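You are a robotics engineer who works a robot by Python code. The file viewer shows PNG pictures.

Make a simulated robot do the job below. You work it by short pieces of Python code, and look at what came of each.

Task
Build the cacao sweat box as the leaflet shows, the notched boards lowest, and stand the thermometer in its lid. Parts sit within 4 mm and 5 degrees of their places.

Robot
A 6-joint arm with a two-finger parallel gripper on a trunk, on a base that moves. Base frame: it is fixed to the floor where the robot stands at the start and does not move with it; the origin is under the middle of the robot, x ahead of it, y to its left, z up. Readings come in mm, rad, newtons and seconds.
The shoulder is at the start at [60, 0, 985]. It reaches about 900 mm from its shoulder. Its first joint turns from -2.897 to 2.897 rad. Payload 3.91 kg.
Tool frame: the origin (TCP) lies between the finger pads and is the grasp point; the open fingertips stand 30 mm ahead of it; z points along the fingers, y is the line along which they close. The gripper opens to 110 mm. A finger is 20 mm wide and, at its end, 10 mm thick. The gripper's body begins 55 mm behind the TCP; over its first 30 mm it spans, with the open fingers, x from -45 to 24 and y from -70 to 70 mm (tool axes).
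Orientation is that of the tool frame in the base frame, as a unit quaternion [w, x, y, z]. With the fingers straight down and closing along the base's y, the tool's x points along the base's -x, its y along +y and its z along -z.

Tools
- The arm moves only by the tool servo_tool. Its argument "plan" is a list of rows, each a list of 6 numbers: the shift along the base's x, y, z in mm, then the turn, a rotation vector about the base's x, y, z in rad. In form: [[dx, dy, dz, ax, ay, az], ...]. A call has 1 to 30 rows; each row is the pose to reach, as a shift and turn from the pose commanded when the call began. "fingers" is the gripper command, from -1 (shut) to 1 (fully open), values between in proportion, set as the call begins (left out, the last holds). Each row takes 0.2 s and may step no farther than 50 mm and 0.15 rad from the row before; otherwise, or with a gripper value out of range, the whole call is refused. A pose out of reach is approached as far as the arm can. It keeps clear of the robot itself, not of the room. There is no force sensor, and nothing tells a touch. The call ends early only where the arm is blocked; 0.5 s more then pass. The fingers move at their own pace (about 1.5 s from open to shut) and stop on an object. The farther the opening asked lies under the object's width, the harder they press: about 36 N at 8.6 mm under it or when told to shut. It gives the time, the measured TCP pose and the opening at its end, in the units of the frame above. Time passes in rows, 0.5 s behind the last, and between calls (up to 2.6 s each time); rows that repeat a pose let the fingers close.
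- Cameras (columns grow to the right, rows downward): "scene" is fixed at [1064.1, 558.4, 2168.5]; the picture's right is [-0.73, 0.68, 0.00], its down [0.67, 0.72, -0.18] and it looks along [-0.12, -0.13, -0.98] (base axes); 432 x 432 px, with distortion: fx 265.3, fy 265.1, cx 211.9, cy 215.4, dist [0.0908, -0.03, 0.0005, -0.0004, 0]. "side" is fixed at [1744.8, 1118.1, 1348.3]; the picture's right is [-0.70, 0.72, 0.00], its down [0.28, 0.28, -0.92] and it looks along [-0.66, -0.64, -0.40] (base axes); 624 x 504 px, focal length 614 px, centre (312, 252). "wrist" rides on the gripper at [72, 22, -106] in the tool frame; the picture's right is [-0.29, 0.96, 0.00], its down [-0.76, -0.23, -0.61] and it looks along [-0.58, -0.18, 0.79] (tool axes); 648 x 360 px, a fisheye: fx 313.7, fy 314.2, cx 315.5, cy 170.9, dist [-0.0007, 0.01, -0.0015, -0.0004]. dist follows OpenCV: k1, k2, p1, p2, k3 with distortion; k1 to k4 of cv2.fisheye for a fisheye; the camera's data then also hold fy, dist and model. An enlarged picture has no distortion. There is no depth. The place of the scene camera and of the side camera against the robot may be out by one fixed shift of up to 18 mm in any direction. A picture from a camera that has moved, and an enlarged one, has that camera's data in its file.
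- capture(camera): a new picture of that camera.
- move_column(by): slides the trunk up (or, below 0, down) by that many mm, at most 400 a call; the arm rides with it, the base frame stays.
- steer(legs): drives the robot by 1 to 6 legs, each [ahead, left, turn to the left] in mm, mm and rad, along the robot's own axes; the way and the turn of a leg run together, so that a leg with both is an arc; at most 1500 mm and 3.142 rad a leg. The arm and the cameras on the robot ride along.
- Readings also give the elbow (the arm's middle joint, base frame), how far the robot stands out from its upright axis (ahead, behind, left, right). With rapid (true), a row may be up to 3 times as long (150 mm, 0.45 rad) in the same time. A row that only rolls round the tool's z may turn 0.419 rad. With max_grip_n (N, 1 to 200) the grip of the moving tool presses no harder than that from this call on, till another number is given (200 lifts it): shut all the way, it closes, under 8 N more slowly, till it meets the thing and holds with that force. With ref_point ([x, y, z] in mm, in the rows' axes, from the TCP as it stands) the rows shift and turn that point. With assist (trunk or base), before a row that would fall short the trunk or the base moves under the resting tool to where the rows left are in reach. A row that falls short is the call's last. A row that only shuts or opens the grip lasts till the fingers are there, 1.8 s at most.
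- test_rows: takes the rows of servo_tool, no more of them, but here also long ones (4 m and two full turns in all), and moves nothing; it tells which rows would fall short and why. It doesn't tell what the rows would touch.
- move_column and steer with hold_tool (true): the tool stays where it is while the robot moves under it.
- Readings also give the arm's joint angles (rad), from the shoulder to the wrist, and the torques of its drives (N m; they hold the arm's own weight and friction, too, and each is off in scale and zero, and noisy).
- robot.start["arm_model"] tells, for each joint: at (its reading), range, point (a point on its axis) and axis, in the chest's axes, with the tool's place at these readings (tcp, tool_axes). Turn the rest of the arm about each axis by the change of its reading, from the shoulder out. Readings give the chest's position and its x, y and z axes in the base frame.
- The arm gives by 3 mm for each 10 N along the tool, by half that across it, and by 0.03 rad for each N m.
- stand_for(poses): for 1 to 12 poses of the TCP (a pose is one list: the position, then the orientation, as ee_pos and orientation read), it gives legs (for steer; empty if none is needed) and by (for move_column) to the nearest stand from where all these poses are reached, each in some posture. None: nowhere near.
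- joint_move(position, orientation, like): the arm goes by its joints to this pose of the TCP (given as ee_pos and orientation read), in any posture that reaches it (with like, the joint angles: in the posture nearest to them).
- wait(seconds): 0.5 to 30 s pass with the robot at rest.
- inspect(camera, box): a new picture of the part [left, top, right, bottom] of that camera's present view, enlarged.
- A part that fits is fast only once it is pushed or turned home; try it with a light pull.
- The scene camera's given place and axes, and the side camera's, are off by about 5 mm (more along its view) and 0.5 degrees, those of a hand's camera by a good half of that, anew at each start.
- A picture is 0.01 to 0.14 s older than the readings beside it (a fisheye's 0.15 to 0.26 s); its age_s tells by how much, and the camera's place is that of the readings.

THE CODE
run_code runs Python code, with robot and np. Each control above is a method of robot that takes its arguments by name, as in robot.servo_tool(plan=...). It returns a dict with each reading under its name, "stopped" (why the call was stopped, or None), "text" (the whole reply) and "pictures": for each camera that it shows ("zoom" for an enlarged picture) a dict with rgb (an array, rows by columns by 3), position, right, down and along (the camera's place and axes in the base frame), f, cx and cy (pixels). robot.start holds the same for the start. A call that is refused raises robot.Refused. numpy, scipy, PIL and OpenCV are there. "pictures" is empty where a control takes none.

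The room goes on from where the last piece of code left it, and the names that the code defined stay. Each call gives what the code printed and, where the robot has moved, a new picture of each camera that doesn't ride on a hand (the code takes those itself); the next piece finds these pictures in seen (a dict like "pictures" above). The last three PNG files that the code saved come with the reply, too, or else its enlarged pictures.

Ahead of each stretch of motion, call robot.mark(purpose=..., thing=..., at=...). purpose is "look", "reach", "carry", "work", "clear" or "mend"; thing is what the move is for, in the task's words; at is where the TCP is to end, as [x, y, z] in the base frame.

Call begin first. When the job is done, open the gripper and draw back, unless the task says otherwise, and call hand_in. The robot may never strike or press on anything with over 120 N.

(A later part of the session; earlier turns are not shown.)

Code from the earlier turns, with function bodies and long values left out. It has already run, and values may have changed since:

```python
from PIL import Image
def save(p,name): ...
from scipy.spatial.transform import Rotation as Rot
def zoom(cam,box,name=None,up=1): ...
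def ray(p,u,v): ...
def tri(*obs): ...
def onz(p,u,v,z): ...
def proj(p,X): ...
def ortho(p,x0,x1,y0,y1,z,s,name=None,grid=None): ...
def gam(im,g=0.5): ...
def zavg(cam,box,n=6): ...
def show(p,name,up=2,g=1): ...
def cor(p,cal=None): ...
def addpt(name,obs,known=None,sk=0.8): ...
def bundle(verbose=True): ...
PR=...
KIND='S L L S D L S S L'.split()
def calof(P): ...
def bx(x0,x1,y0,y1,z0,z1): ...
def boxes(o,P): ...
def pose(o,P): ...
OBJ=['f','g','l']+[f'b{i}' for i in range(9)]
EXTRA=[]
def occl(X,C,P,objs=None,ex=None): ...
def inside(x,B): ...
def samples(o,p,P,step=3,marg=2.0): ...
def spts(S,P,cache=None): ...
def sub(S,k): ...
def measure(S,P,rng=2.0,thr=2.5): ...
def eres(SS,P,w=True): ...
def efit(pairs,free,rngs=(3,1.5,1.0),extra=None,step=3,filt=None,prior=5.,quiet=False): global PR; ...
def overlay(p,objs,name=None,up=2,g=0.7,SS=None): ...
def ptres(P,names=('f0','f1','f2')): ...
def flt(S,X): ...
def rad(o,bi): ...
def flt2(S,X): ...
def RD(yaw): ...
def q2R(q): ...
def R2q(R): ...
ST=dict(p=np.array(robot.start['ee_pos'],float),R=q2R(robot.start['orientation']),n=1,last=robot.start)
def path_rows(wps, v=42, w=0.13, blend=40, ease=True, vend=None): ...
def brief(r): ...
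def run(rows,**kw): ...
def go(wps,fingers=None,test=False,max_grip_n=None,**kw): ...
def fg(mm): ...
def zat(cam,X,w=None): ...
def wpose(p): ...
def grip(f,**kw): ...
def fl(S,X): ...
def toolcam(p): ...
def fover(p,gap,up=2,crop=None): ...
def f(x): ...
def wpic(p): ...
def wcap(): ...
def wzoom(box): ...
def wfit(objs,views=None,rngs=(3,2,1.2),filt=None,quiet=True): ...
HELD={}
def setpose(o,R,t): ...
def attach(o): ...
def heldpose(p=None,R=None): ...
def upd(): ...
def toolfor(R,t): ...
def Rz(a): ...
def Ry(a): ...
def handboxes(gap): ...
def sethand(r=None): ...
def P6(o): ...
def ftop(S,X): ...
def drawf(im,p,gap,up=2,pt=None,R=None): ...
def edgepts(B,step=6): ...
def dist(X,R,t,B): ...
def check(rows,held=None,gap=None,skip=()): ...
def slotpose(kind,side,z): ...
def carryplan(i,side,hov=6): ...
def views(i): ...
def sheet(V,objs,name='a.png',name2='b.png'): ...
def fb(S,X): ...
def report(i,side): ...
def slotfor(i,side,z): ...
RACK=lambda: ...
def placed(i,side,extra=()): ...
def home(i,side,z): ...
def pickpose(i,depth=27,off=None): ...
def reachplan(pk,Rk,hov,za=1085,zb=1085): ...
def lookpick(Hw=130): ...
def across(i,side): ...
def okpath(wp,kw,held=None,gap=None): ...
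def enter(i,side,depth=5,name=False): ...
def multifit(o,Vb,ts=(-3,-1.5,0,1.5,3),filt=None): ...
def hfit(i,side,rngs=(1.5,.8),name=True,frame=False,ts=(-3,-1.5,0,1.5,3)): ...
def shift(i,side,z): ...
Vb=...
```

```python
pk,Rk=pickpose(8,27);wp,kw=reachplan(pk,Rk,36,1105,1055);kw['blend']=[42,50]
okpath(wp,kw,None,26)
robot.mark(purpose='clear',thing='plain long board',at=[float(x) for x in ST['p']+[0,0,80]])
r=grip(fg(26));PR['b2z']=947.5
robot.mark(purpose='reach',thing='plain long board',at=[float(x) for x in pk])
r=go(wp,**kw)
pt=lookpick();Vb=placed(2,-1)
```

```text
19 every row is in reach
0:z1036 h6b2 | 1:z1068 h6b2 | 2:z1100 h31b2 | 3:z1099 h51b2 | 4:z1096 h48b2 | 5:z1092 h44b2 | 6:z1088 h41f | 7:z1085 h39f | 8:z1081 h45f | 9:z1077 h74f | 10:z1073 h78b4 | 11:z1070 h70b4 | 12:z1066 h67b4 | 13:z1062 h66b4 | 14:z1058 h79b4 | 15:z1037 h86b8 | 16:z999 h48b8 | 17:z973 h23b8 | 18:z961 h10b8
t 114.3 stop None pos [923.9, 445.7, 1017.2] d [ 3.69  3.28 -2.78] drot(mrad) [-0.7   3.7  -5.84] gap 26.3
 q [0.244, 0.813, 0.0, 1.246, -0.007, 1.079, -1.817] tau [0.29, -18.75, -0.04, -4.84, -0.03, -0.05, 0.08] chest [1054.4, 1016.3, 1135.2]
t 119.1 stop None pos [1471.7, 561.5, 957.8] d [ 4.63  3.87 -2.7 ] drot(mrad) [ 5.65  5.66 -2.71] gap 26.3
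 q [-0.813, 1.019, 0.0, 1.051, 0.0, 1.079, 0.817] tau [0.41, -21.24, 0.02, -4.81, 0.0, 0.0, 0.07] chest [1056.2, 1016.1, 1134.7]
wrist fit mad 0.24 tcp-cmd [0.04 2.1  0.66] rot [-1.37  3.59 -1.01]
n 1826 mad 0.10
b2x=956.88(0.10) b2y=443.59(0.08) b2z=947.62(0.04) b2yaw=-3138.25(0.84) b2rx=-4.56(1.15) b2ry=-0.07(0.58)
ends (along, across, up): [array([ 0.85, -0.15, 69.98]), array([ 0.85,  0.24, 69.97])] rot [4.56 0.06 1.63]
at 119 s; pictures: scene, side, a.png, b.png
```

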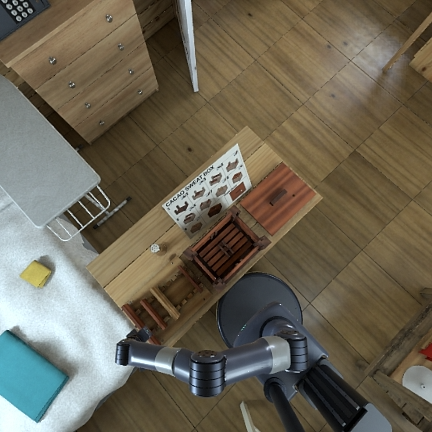

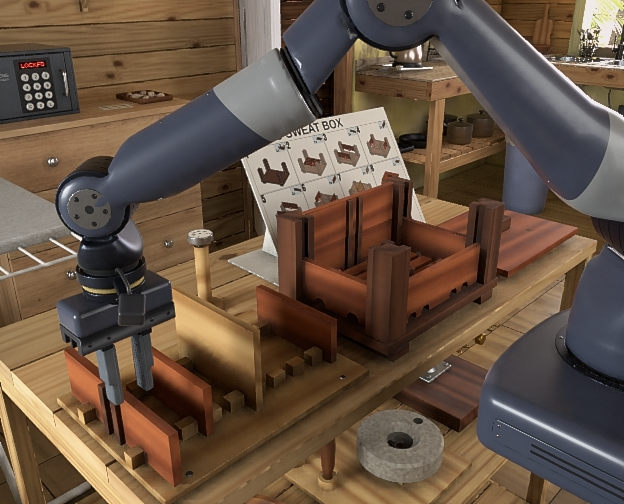

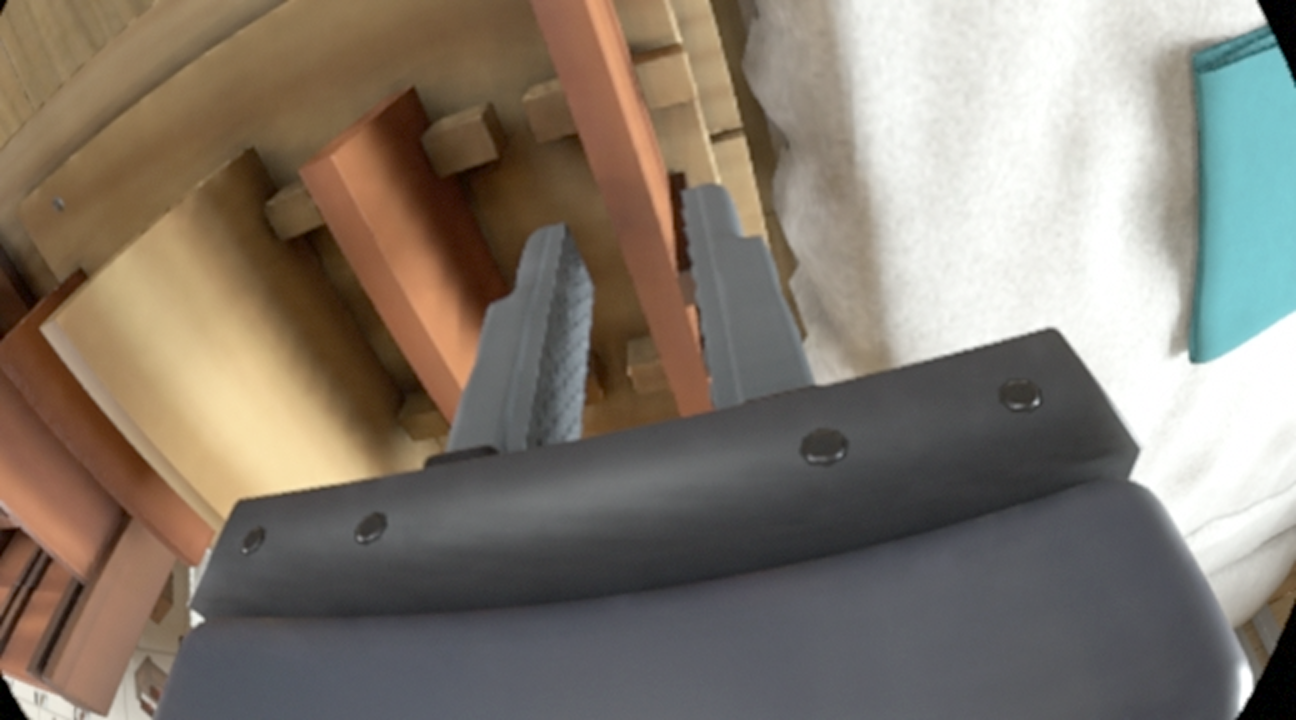

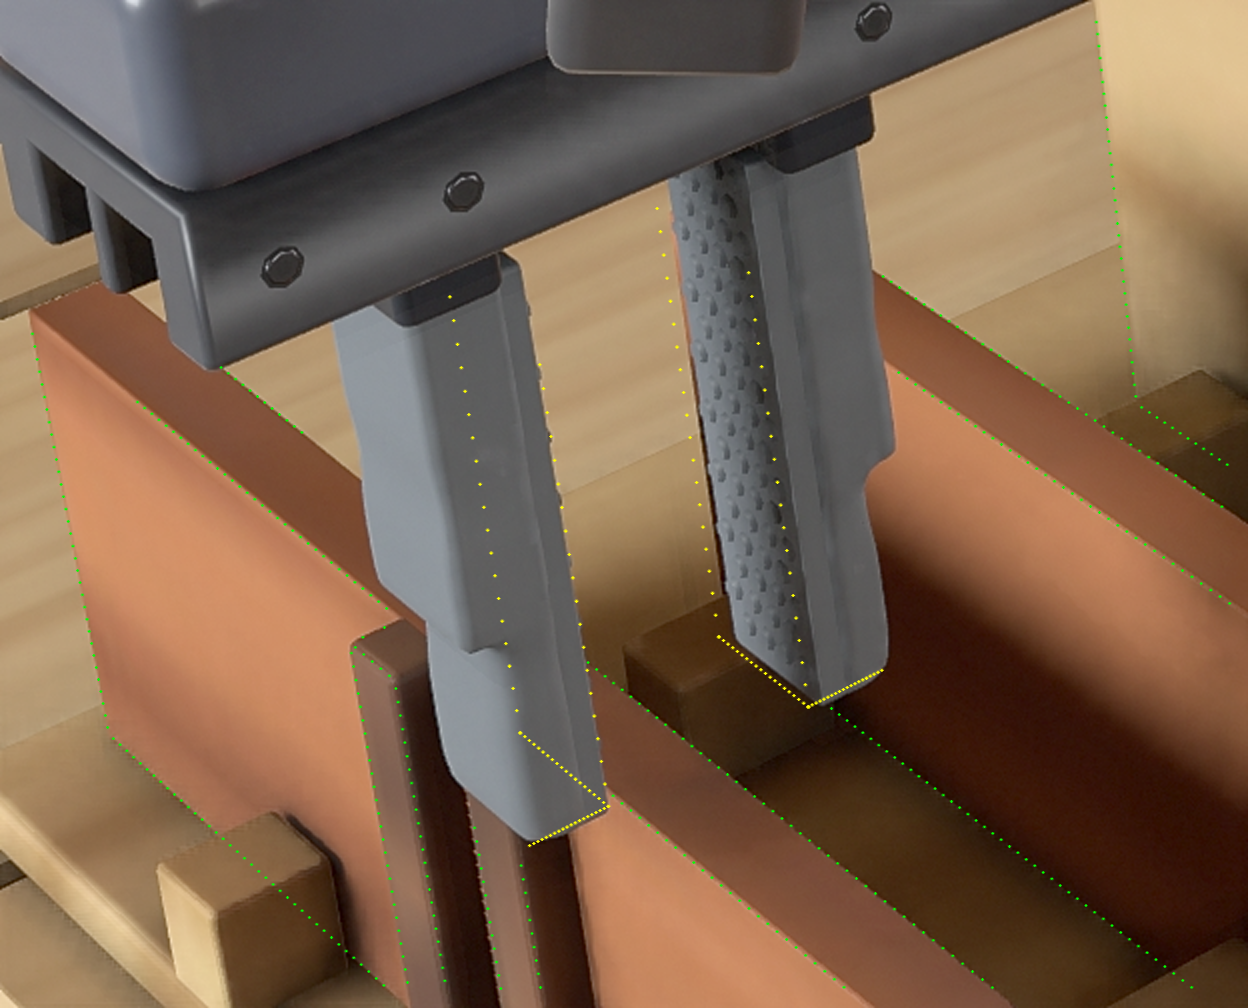

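```python
def take(i,pk,Rk,err):
    r=go([(pk-err*0.5,Rk)],v=22)
    r=grip(-1);attach(f'b{i}');HELD['t']=HELD['t']-ST['R'].inv().apply(err*0.7);HELD['t'][1]=0
    assert 8.5<r['finger_gap']<13
take(8,pk,Rk,pt-ST['p'])
wp,kw=carryplan(8,1,5);okpath(wp,kw,'b8')
Rs,ts=slotpose('L',1,70)
robot.mark(purpose='carry',thing='plain long board',at=[float(x) for x in toolfor(Rs,ts)[0]])
r=go(wp,**kw)
Vb=hfit(8,1,(3,1.5,.8),frame=True)
```

```text
t 120.0 stop None pos [1471.8, 560.0, 922.5] d [ 4.74  3.41 -1.67] drot(mrad) [ 5.65  5.66 -4.12] gap 26.3
 q [-0.812, 1.082, 0.0, 1.051, 0.0, 1.016, 0.813] tau [0.55, -21.79, -0.19, -4.77, -0.02, 0.0, 0.07] chest [1056.3, 1016.0, 1134.7]
t 120.8 stop None pos [1473.2, 560.8, 922.2] d [ 6.14  4.21 -1.97] drot(mrad) [-1.41 -4.24 -2.71] gap 11.7
 q [-0.812, 1.077, 0.0, 1.059, 0.002, 1.0, 0.81] tau [1.93, -21.1, 0.0, -3.73, -0.18, 0.48, 0.09] chest [1056.5, 1016.1, 1134.7]
19 every row is in reach
0:z940 h48b6 o62b6 | 1:z972 h52b6 o62b6 | 2:z1013 h62b6 o62b6 | 3:z1054 h91b6 o70b6 | 4:z1096 h127b6 o96b6 | 5:z1128 h158b4 o123b6 | 6:z1134 h148b4 o102b4 | 7:z1134 h135b4 o92b4 | 8:z1133 h133b4 o91b4 | 9:z1132 h133b4 o88f | 10:z1131 h135b4 o50f | 11:z1131 h111f o46f | 12:z1130 h90f o48f | 13:z1129 h83f o40f | 14:z1129 h82f o40f | 15:z1128 h82f o39f | 16:z1126 h85f o37f | 17:z1107 h91f o18f | 18:z1094 h83f o5f
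t 125.6 stop None pos [993.6, 634.6, 1091.5] d [ 1.78  2.14 -2.75] drot(mrad) [ 4.01 -6.   -3.72] gap 11.7
 q [0.183, 0.239, 0.0, 1.873, 0.005, 1.035, 1.388] tau [-0.37, -8.73, -0.11, -5.16, -0.05, -0.02, 0.13] chest [1055.0, 1017.1, 1135.3]
n 2535 mad 0.15
fx=957.52(0.03) fy=538.01(0.03) fyaw=1.66(0.19)
-3 261 [ 957.82  631.57 1020.7    -1.94    4.72   -5.24]
-1.5 268 [ 957.95  631.64 1020.75   -1.91    4.18   -5.27]
0 268 [ 957.97  631.65 1020.76   -1.91    4.06   -5.26]
1.5 267 [ 957.98  631.66 1020.76   -1.9     4.14   -5.26]
3 219 [ 961.14  633.39 1021.95    1.04   -2.39   -7.09]
meas-pred [ 0.55 -0.76 -1.06]
ends (along, across, up): [array([  0.58,  -0.32, 142.47]), array([  0.58,  -1.18, 143.73])] rot [ 4.18 -5.27 -3.57]
at 126 s; pictures: scene, side, a.png, b.png
```

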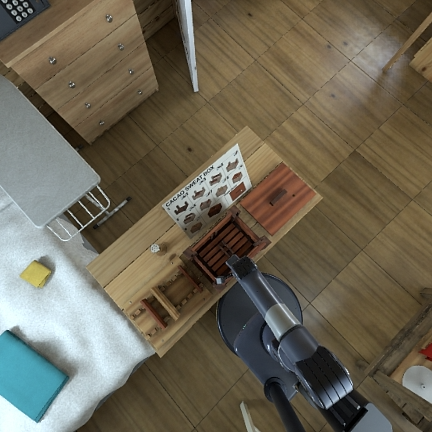

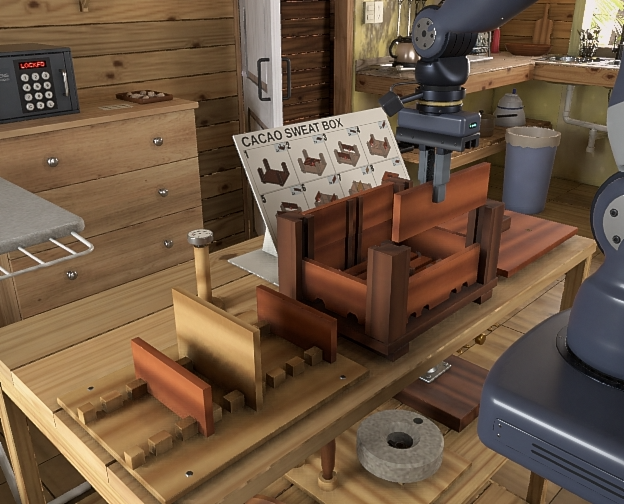

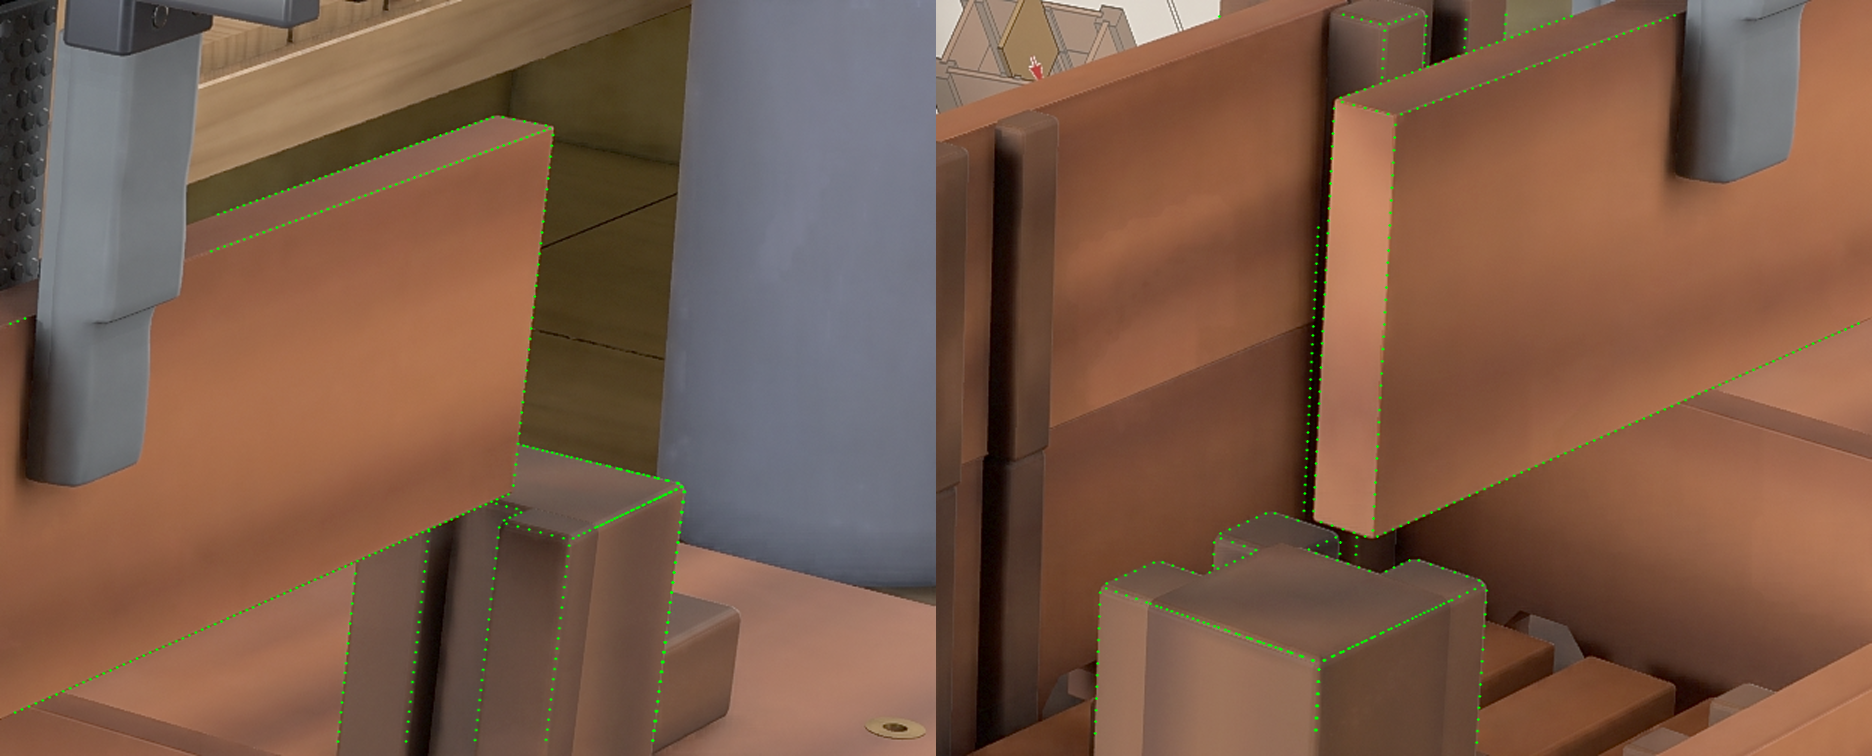

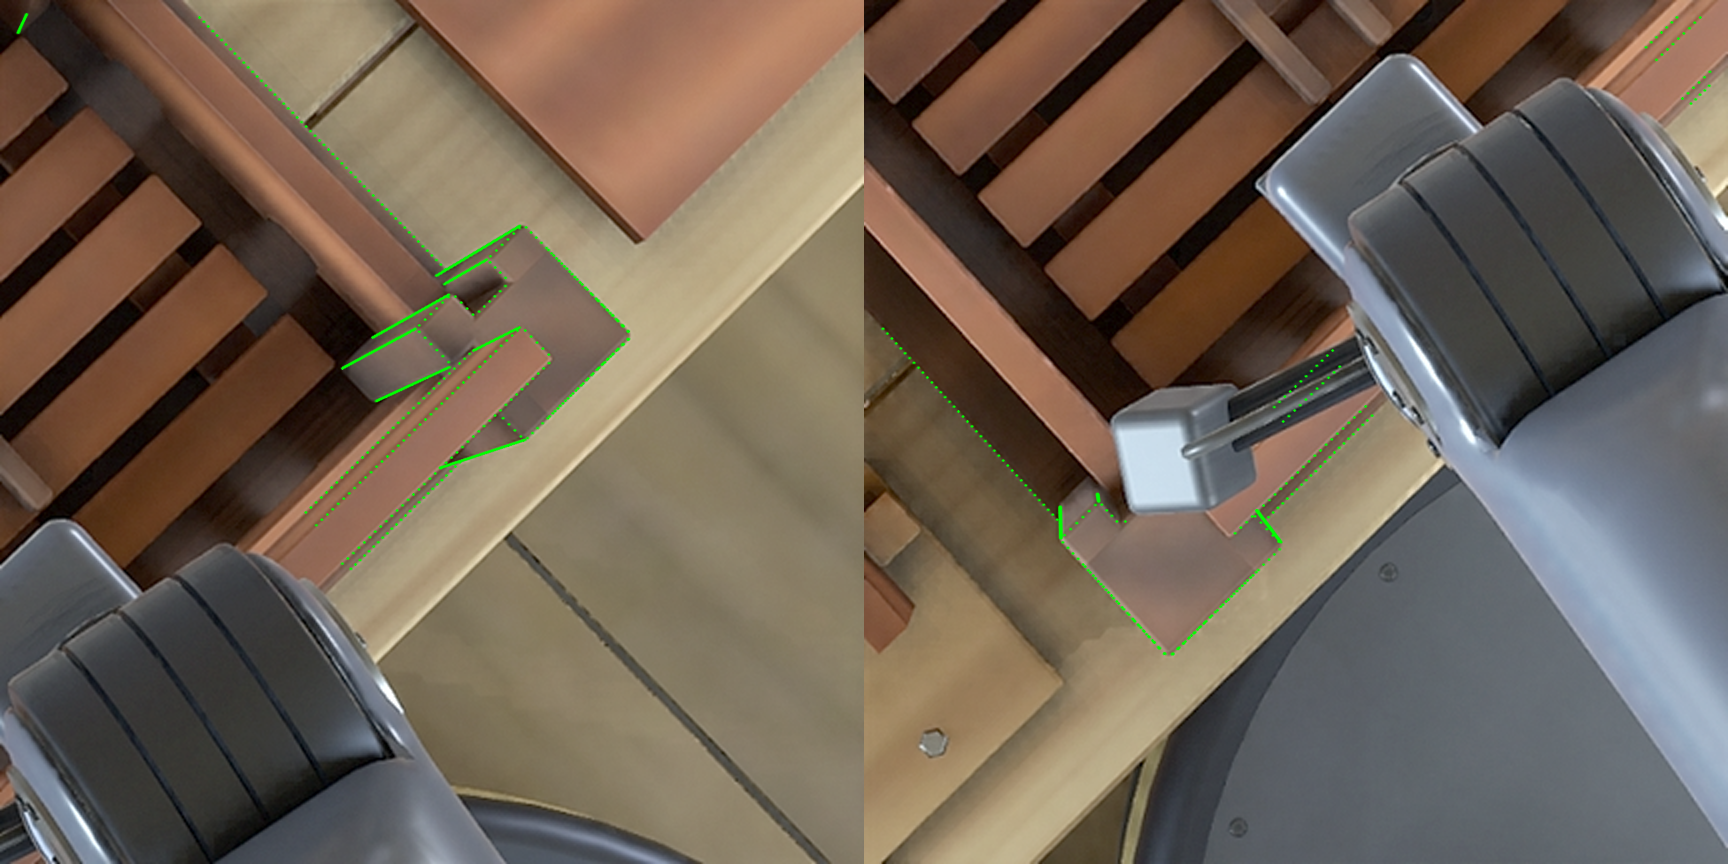

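```python
if enter(8,1): Vb=home(8,1,68.8)
```

```text
t 126.7 stop None pos [995.0, 635.7, 1082.5] d [ 3.76  2.39 -2.81] drot(mrad) [ 4.01 -5.99 -6.57] gap 11.7
 q [0.185, 0.253, 0.0, 1.89, 0.005, 1.005, 1.384] tau [0.77, -8.71, -0.17, -4.74, -0.03, -0.05, 0.04] chest [1055.0, 1017.1, 1135.3]
-3 259 [ 957.85  632.62 1011.9    -1.63    2.94   -5.85]
-1.5 273 [ 957.98  632.68 1011.95   -1.57    2.33   -5.86]
0 274 [ 957.99  632.68 1011.96   -1.56    2.23   -5.85]
1.5 274 [ 958.01  632.69 1011.97   -1.55    2.22   -5.86]
3 226 [ 960.8   634.18 1013.05    0.88   -4.34   -7.3 ]
meas-pred [0.62 0.29 0.14]
ends (along, across, up): [array([  0.63,   0.68, 133.61]), array([  0.62,  -0.1 , 135.01])] rot [ 2.23 -5.85 -3.22]
entered True [np.float64(-5.557481053674792), np.float64(-4.1540908619269885)]
t 128.0 stop None pos [994.3, 637.0, 1017.5] d [ 3.26  3.71 -2.1 ] drot(mrad) [-0.89 -2.93 -8.18] gap 11.7
 q [0.182, 0.391, 0.0, 1.97, 0.0, 0.778, 1.389] tau [0.47, -10.3, -0.08, -3.11, -0.11, 0.18, 0.21] chest [1055.0, 1017.0, 1135.3]
n 2947 mad 0.15
fx=957.53(0.03) fy=537.97(0.02) fyaw=1.55(0.15)
-3 165 [957.55 631.89 947.6   -2.06 -13.41   0.32]
-1.5 166 [957.56 631.89 947.6   -2.   -13.46   0.27]
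0 206 [957.6  633.13 947.62  -1.91   4.64   0.55]
1.5 202 [957.8  633.28 947.71  -2.59   5.91   1.05]
3 177 [959.28 633.63 948.01   1.48   4.88  -1.9 ]
meas-pred [0.02 0.6  1.27]
ends (along, across, up): [array([ 0.23,  1.19, 70.04]), array([ 0.22,  0.36, 69.9 ])] rot [ 4.64  0.55 -3.47]
at 128 s; pictures: scene, side, a.png, b.png
```

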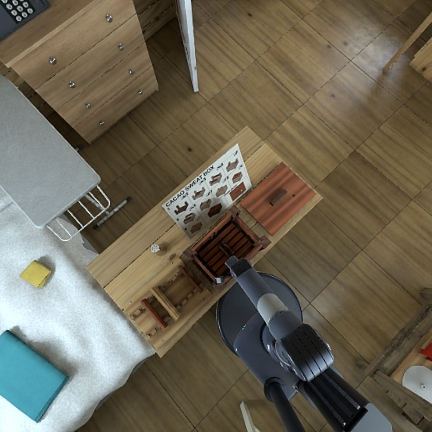

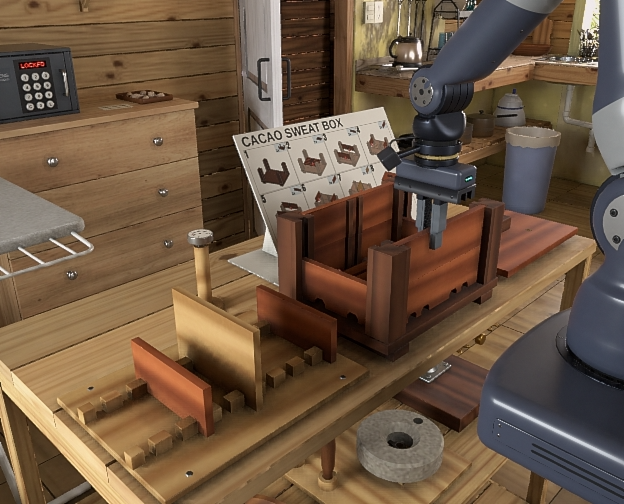

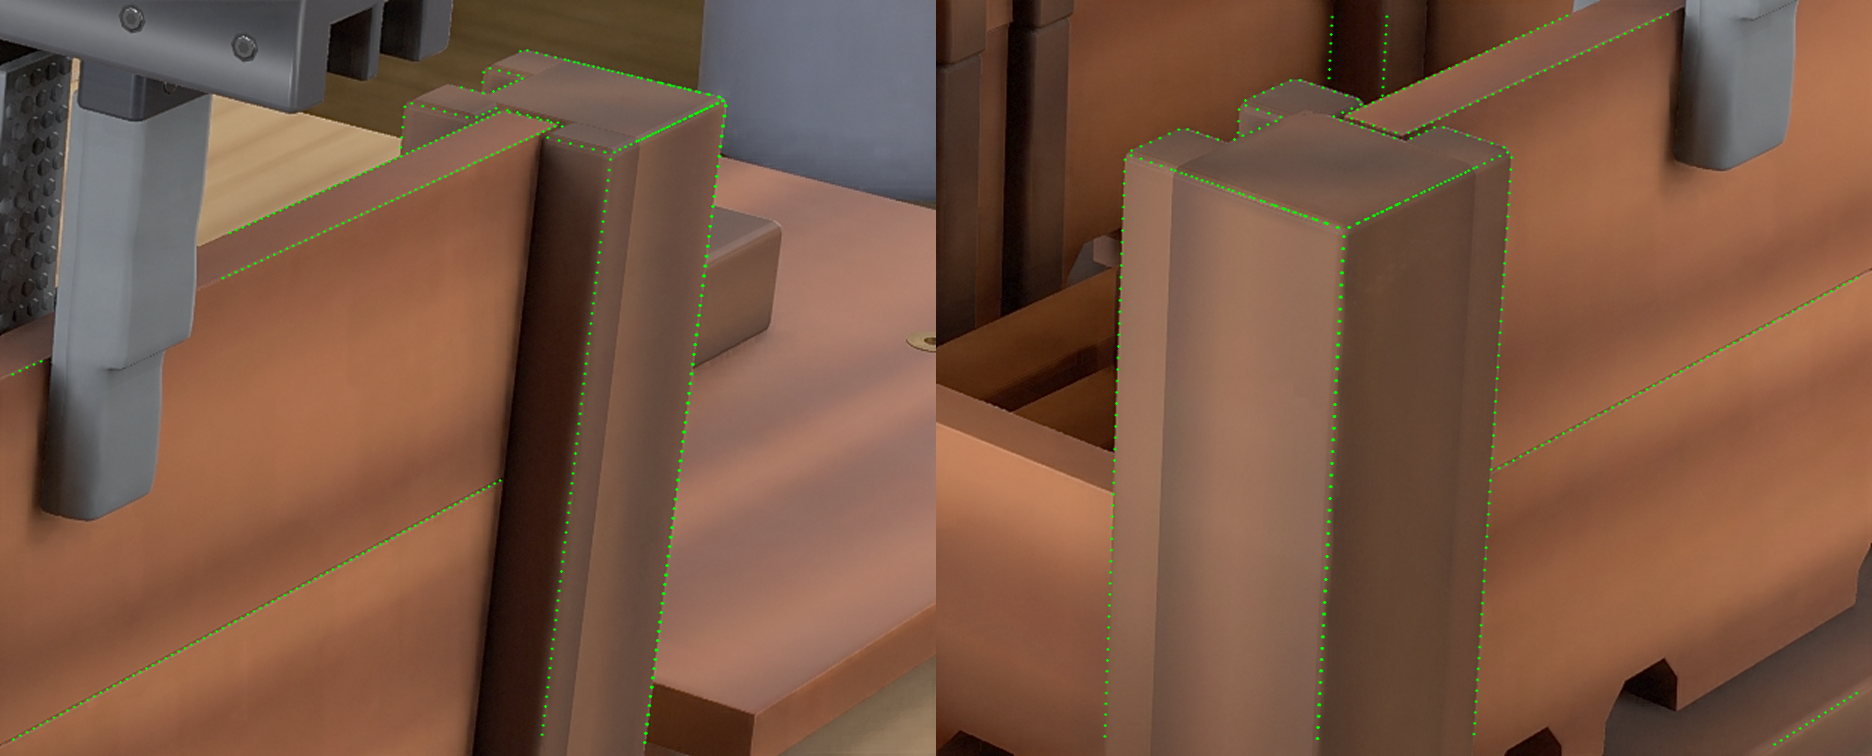

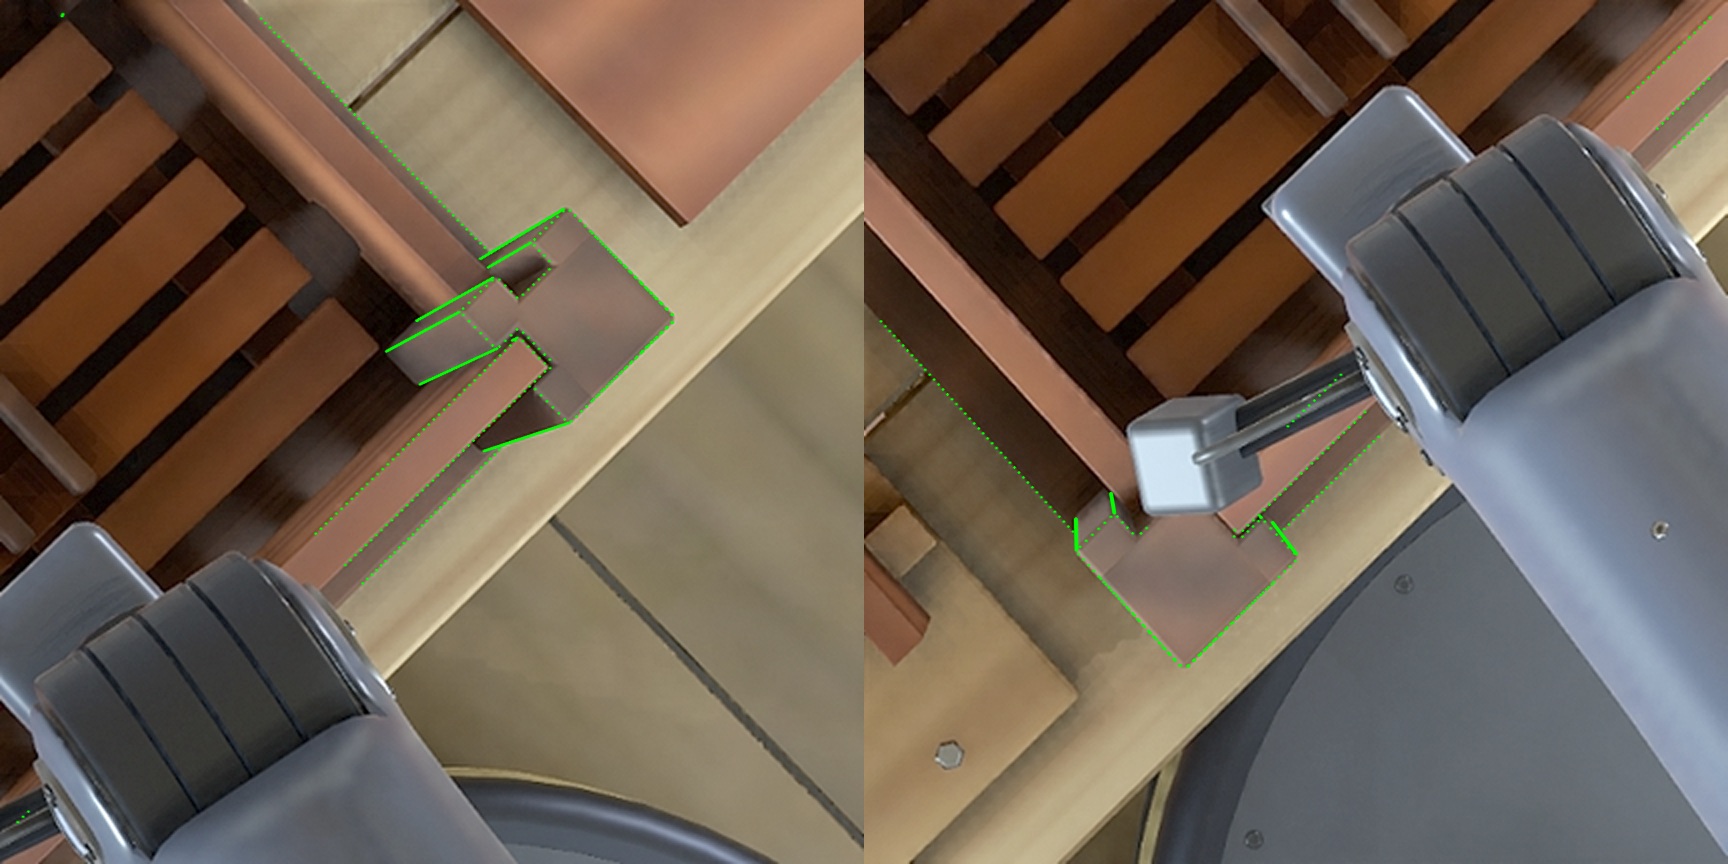

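```python
pk,Rk=pickpose(0,27,30);wp,kw=reachplan(pk,Rk,36,1100,1085);kw['blend']=[40,45]
okpath(wp,kw,None,26)
```

```text
18 every row is in reach
0:z1036 h4b8 | 1:z1068 h4b8 | 2:z1098 h31b8 | 3:z1098 h51b8 | 4:z1097 h50b8 | 5:z1095 h49b8 | 6:z1094 h47b8 | 7:z1093 h46f | 8:z1092 h45f | 9:z1090 h44f | 10:z1089 h44f | 11:z1088 h46f | 12:z1087 h50f | 13:z1079 h57f | 14:z1039 h58f | 15:z1000 h49b0 | 16:z974 h23b0 | 17:z961 h11b0
at 128 s; pictures: scene, side
```

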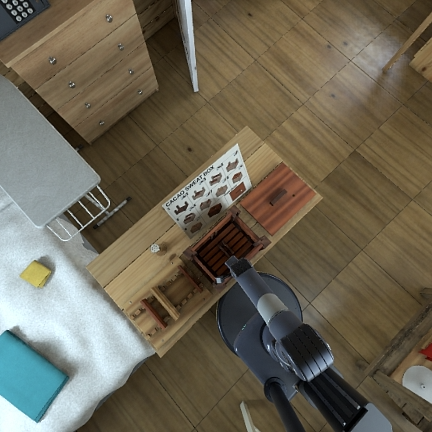

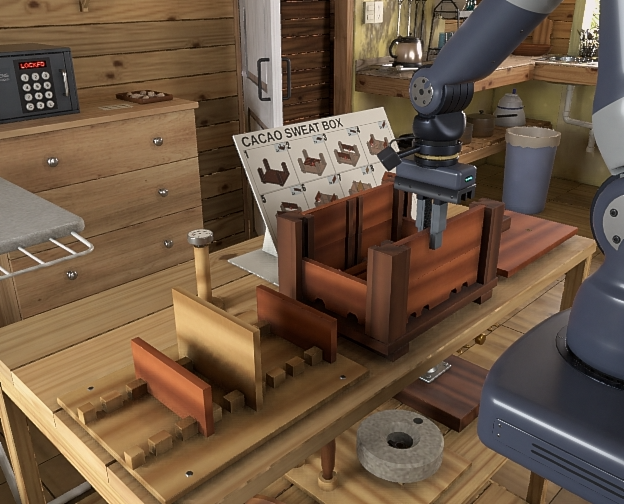

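```python
robot.mark(purpose='clear',thing='plain long board',at=[float(x) for x in ST['p']+[0,0,80]])
r=grip(fg(26))
robot.mark(purpose='reach',thing='plain short board',at=[float(x) for x in pk])
r=go(wp,**kw)
def lookpick(Hw=130,objs=None):
    w,pt,Rt=wfit(objs or RACK()+['f'],filt=ftop)
    e=EXTRA[1];EXTRA[1]=(e[0],e[1],e[2][[0,1,4,5,6,7]]);overlay(w,OBJ,'a.png',2);EXTRA[1]=e
    Hd=zat('side',ST['p']+[0,0,0],Hw);im=overlay(Hd,OBJ,None,2)
    Image.fromarray(drawf(im,Hd,ST['last']['finger_gap'],2,pt,Rt)).save('b.png');return pt
pt=lookpick(130,RACK()+['f','b7']);Vb=placed(8,1);check(path_rows([(pk,Rk)]),None,26)
```

```text
t 128.5 stop None pos [993.9, 637.4, 1017.1] d [ 2.86  4.11 -2.5 ] drot(mrad) [-0.88 -2.93 -6.18] gap 26.5
 q [0.183, 0.391, 0.0, 1.97, 0.0, 0.777, 1.388] tau [0.11, -9.66, -0.14, -3.8, -0.04, 0.1, 0.14] chest [1055.0, 1017.0, 1135.2]
t 132.7 stop None pos [1177.0, 554.0, 956.9] d [ 3.81  0.39 -3.62] drot(mrad) [ 4.24  1.42 -7.48] gap 26.5
 q [-0.3, 0.709, 0.0, 1.688, -0.002, 0.749, 0.304] tau [0.03, -15.51, -0.14, -3.2, -0.03, 0.12, 0.11] chest [1055.5, 1016.7, 1135.3]
wrist fit mad 0.22 tcp-cmd [ 0.52 -0.48 -0.34] rot [-0.92 -0.85 -3.65]
n 1352 mad 0.11
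b8x=957.19(0.15) b8y=633.05(0.08) b8z=947.62(0.05) b8yaw=-0.53(0.76) b8rx=2.71(1.14) b8ry=0.10(0.68)
ends (along, across, up): [array([-0.18,  0.95, 69.98]), array([-0.18,  0.45, 69.96])] rot [ 2.71  0.1  -2.09]
0:z941 h7b0 | 1:z925 h7b0
at 133 s; pictures: scene, side, a.png, b.png
```

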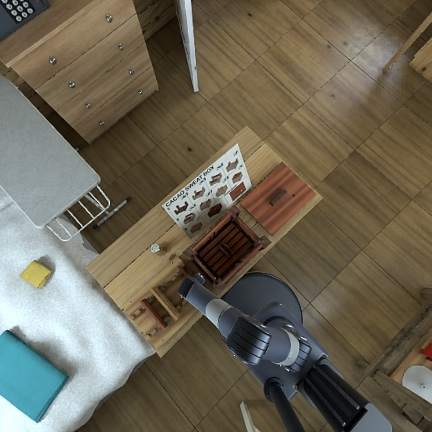

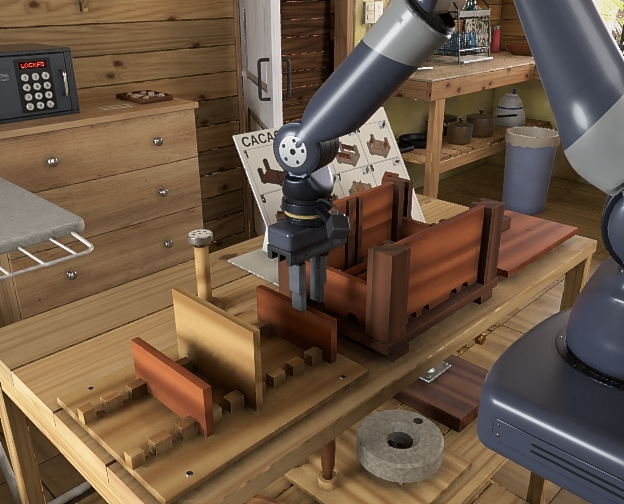

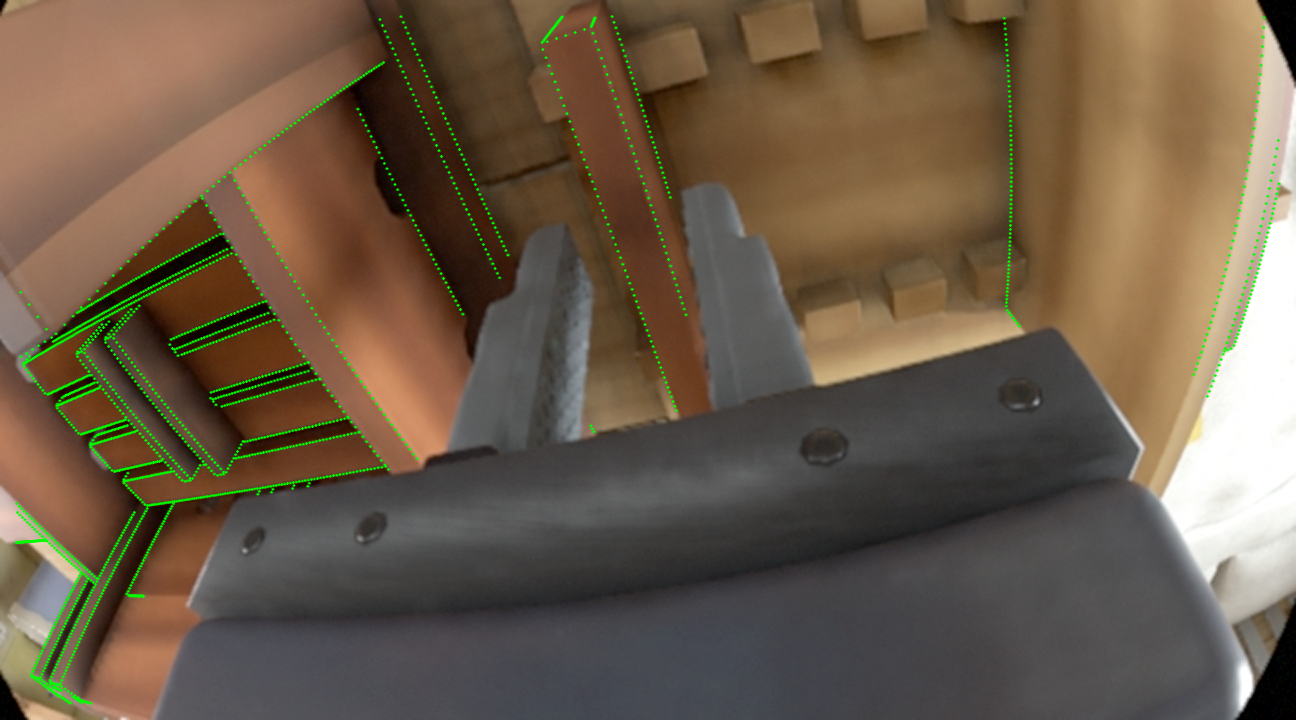

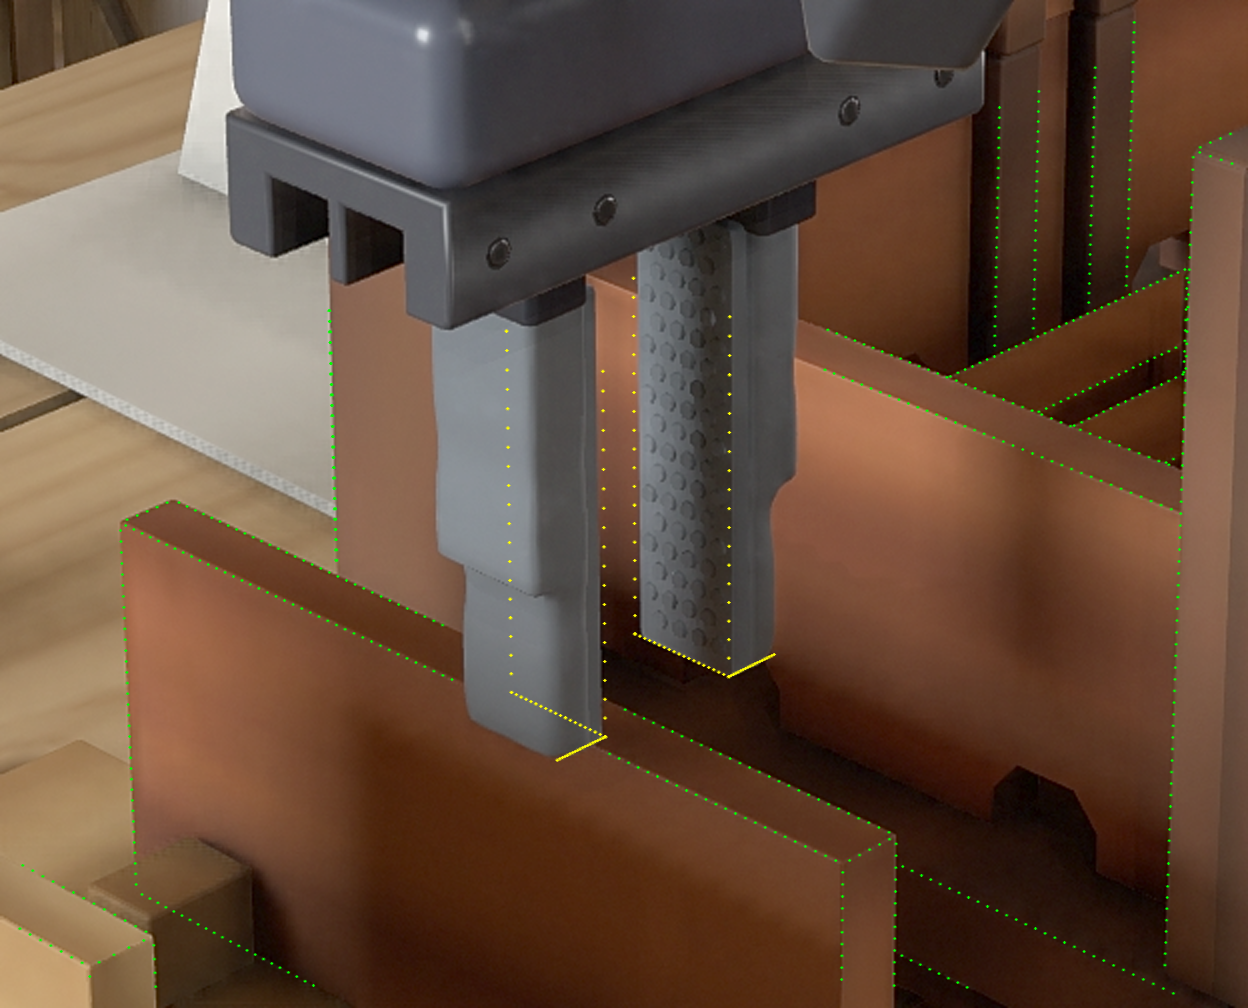

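```python
take(0,pk,Rk,pt-ST['p'])
HELD['t'][1]=1.2
wp,kw=carryplan(0,-1,4.5);kw['blend']=[42,24];okpath(wp,kw,'b0')
```

```text
t 133.8 stop None pos [1176.3, 556.2, 921.6] d [ 3.37  2.35 -3.09] drot(mrad) [ 4.24  1.42 -7.48] gap 26.5
 q [-0.298, 0.792, 0.0, 1.693, -0.002, 0.66, 0.304] tau [-0.33, -16.28, -0.07, -2.71, -0.04, 0.01, 0.13] chest [1055.5, 1016.7, 1135.3]
t 134.6 stop None pos [1176.2, 556.0, 921.9] d [ 3.27  2.15 -2.79] drot(mrad) [ 4.24  1.42 -7.48] gap 11.8
 q [-0.298, 0.792, 0.0, 1.691, -0.003, 0.661, 0.304] tau [0.17, -15.87, -0.16, -3.09, 0.0, 0.1, 0.06] chest [1055.5, 1016.6, 1135.3]
16 every row is in reach
0:z940 h26f o52f | 1:z972 h33f o52f | 2:z1012 h41f o55f | 3:z1053 h61f o55f | 4:z1094 h67f o55f | 5:z1129 h84f o52f | 6:z1134 h96f o45f | 7:z1133 h96f o44b2 | 8:z1132 h95f o43b2 | 9:z1131 h98b8 o42b2 | 10:z1130 h96b8 o41b2 | 11:z1129 h95b8 o40b2 | 12:z1128 h89f o40b2 | 13:z1126 h86f o37f | 14:z1106 h68f o17f | 15:z1094 h57f o5f
at 135 s; pictures: scene, side
```

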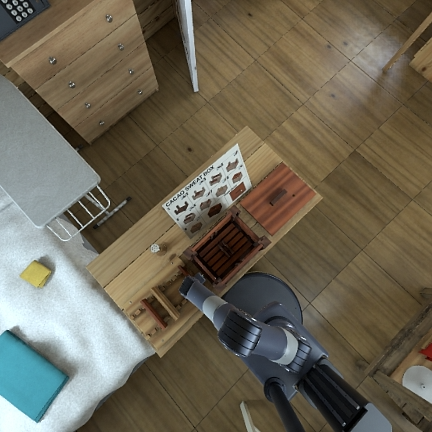

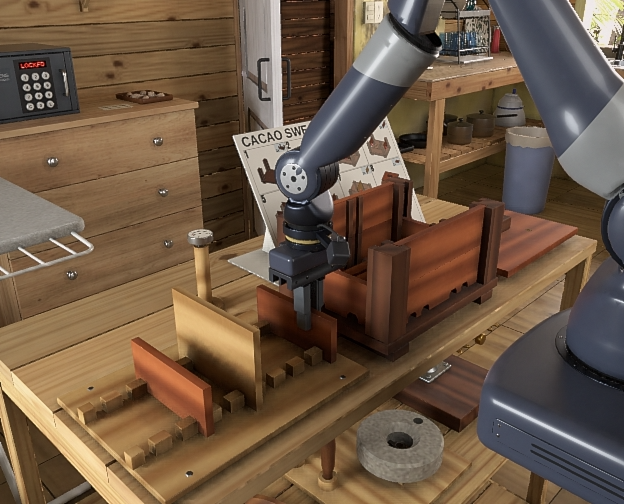

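```python
robot.mark(purpose='carry',thing='plain short board',at=[float(x) for x in slotfor(0,-1,70)[0]])
r=go(wp,**kw)
Vb=hfit(0,-1,(3,1.5,.8),frame=True)
```

```text
t 138.2 stop None pos [825.7, 569.9, 1092.6] d [ 3.54  2.23 -0.95] drot(mrad) [ 4.24  1.42 -7.21] gap 11.8
 q [0.529, 0.527, 0.0, 1.475, -0.005, 1.141, -0.524] tau [-0.42, -14.2, -0.02, -5.19, -0.06, -0.02, 0.15] chest [1054.6, 1016.8, 1135.3]
n 2339 mad 0.16
fx=957.47(0.04) fy=538.01(0.03) fyaw=2.01(0.22)
-3 295 [ 823.49  537.21 1020.33 1571.08    1.59    1.05]
-1.5 296 [ 823.48  537.21 1020.33 1571.08    1.61    1.14]
0 296 [ 823.48  537.21 1020.33 1571.08    1.61    1.14]
1.5 296 [ 823.48  537.21 1020.33 1571.07    1.61    1.14]
3 187 [ 825.79  538.65 1021.07 1567.54    3.35    0.33]
meas-pred [ 0.07 -0.56 -0.99]
ends (along, across, up): [array([ -0.53,   0.01, 142.55]), array([ -0.53,  -0.27, 142.81])] rot [ 1.13 -1.61 -1.74]
at 138 s; pictures: scene, side, a.png, b.png
```

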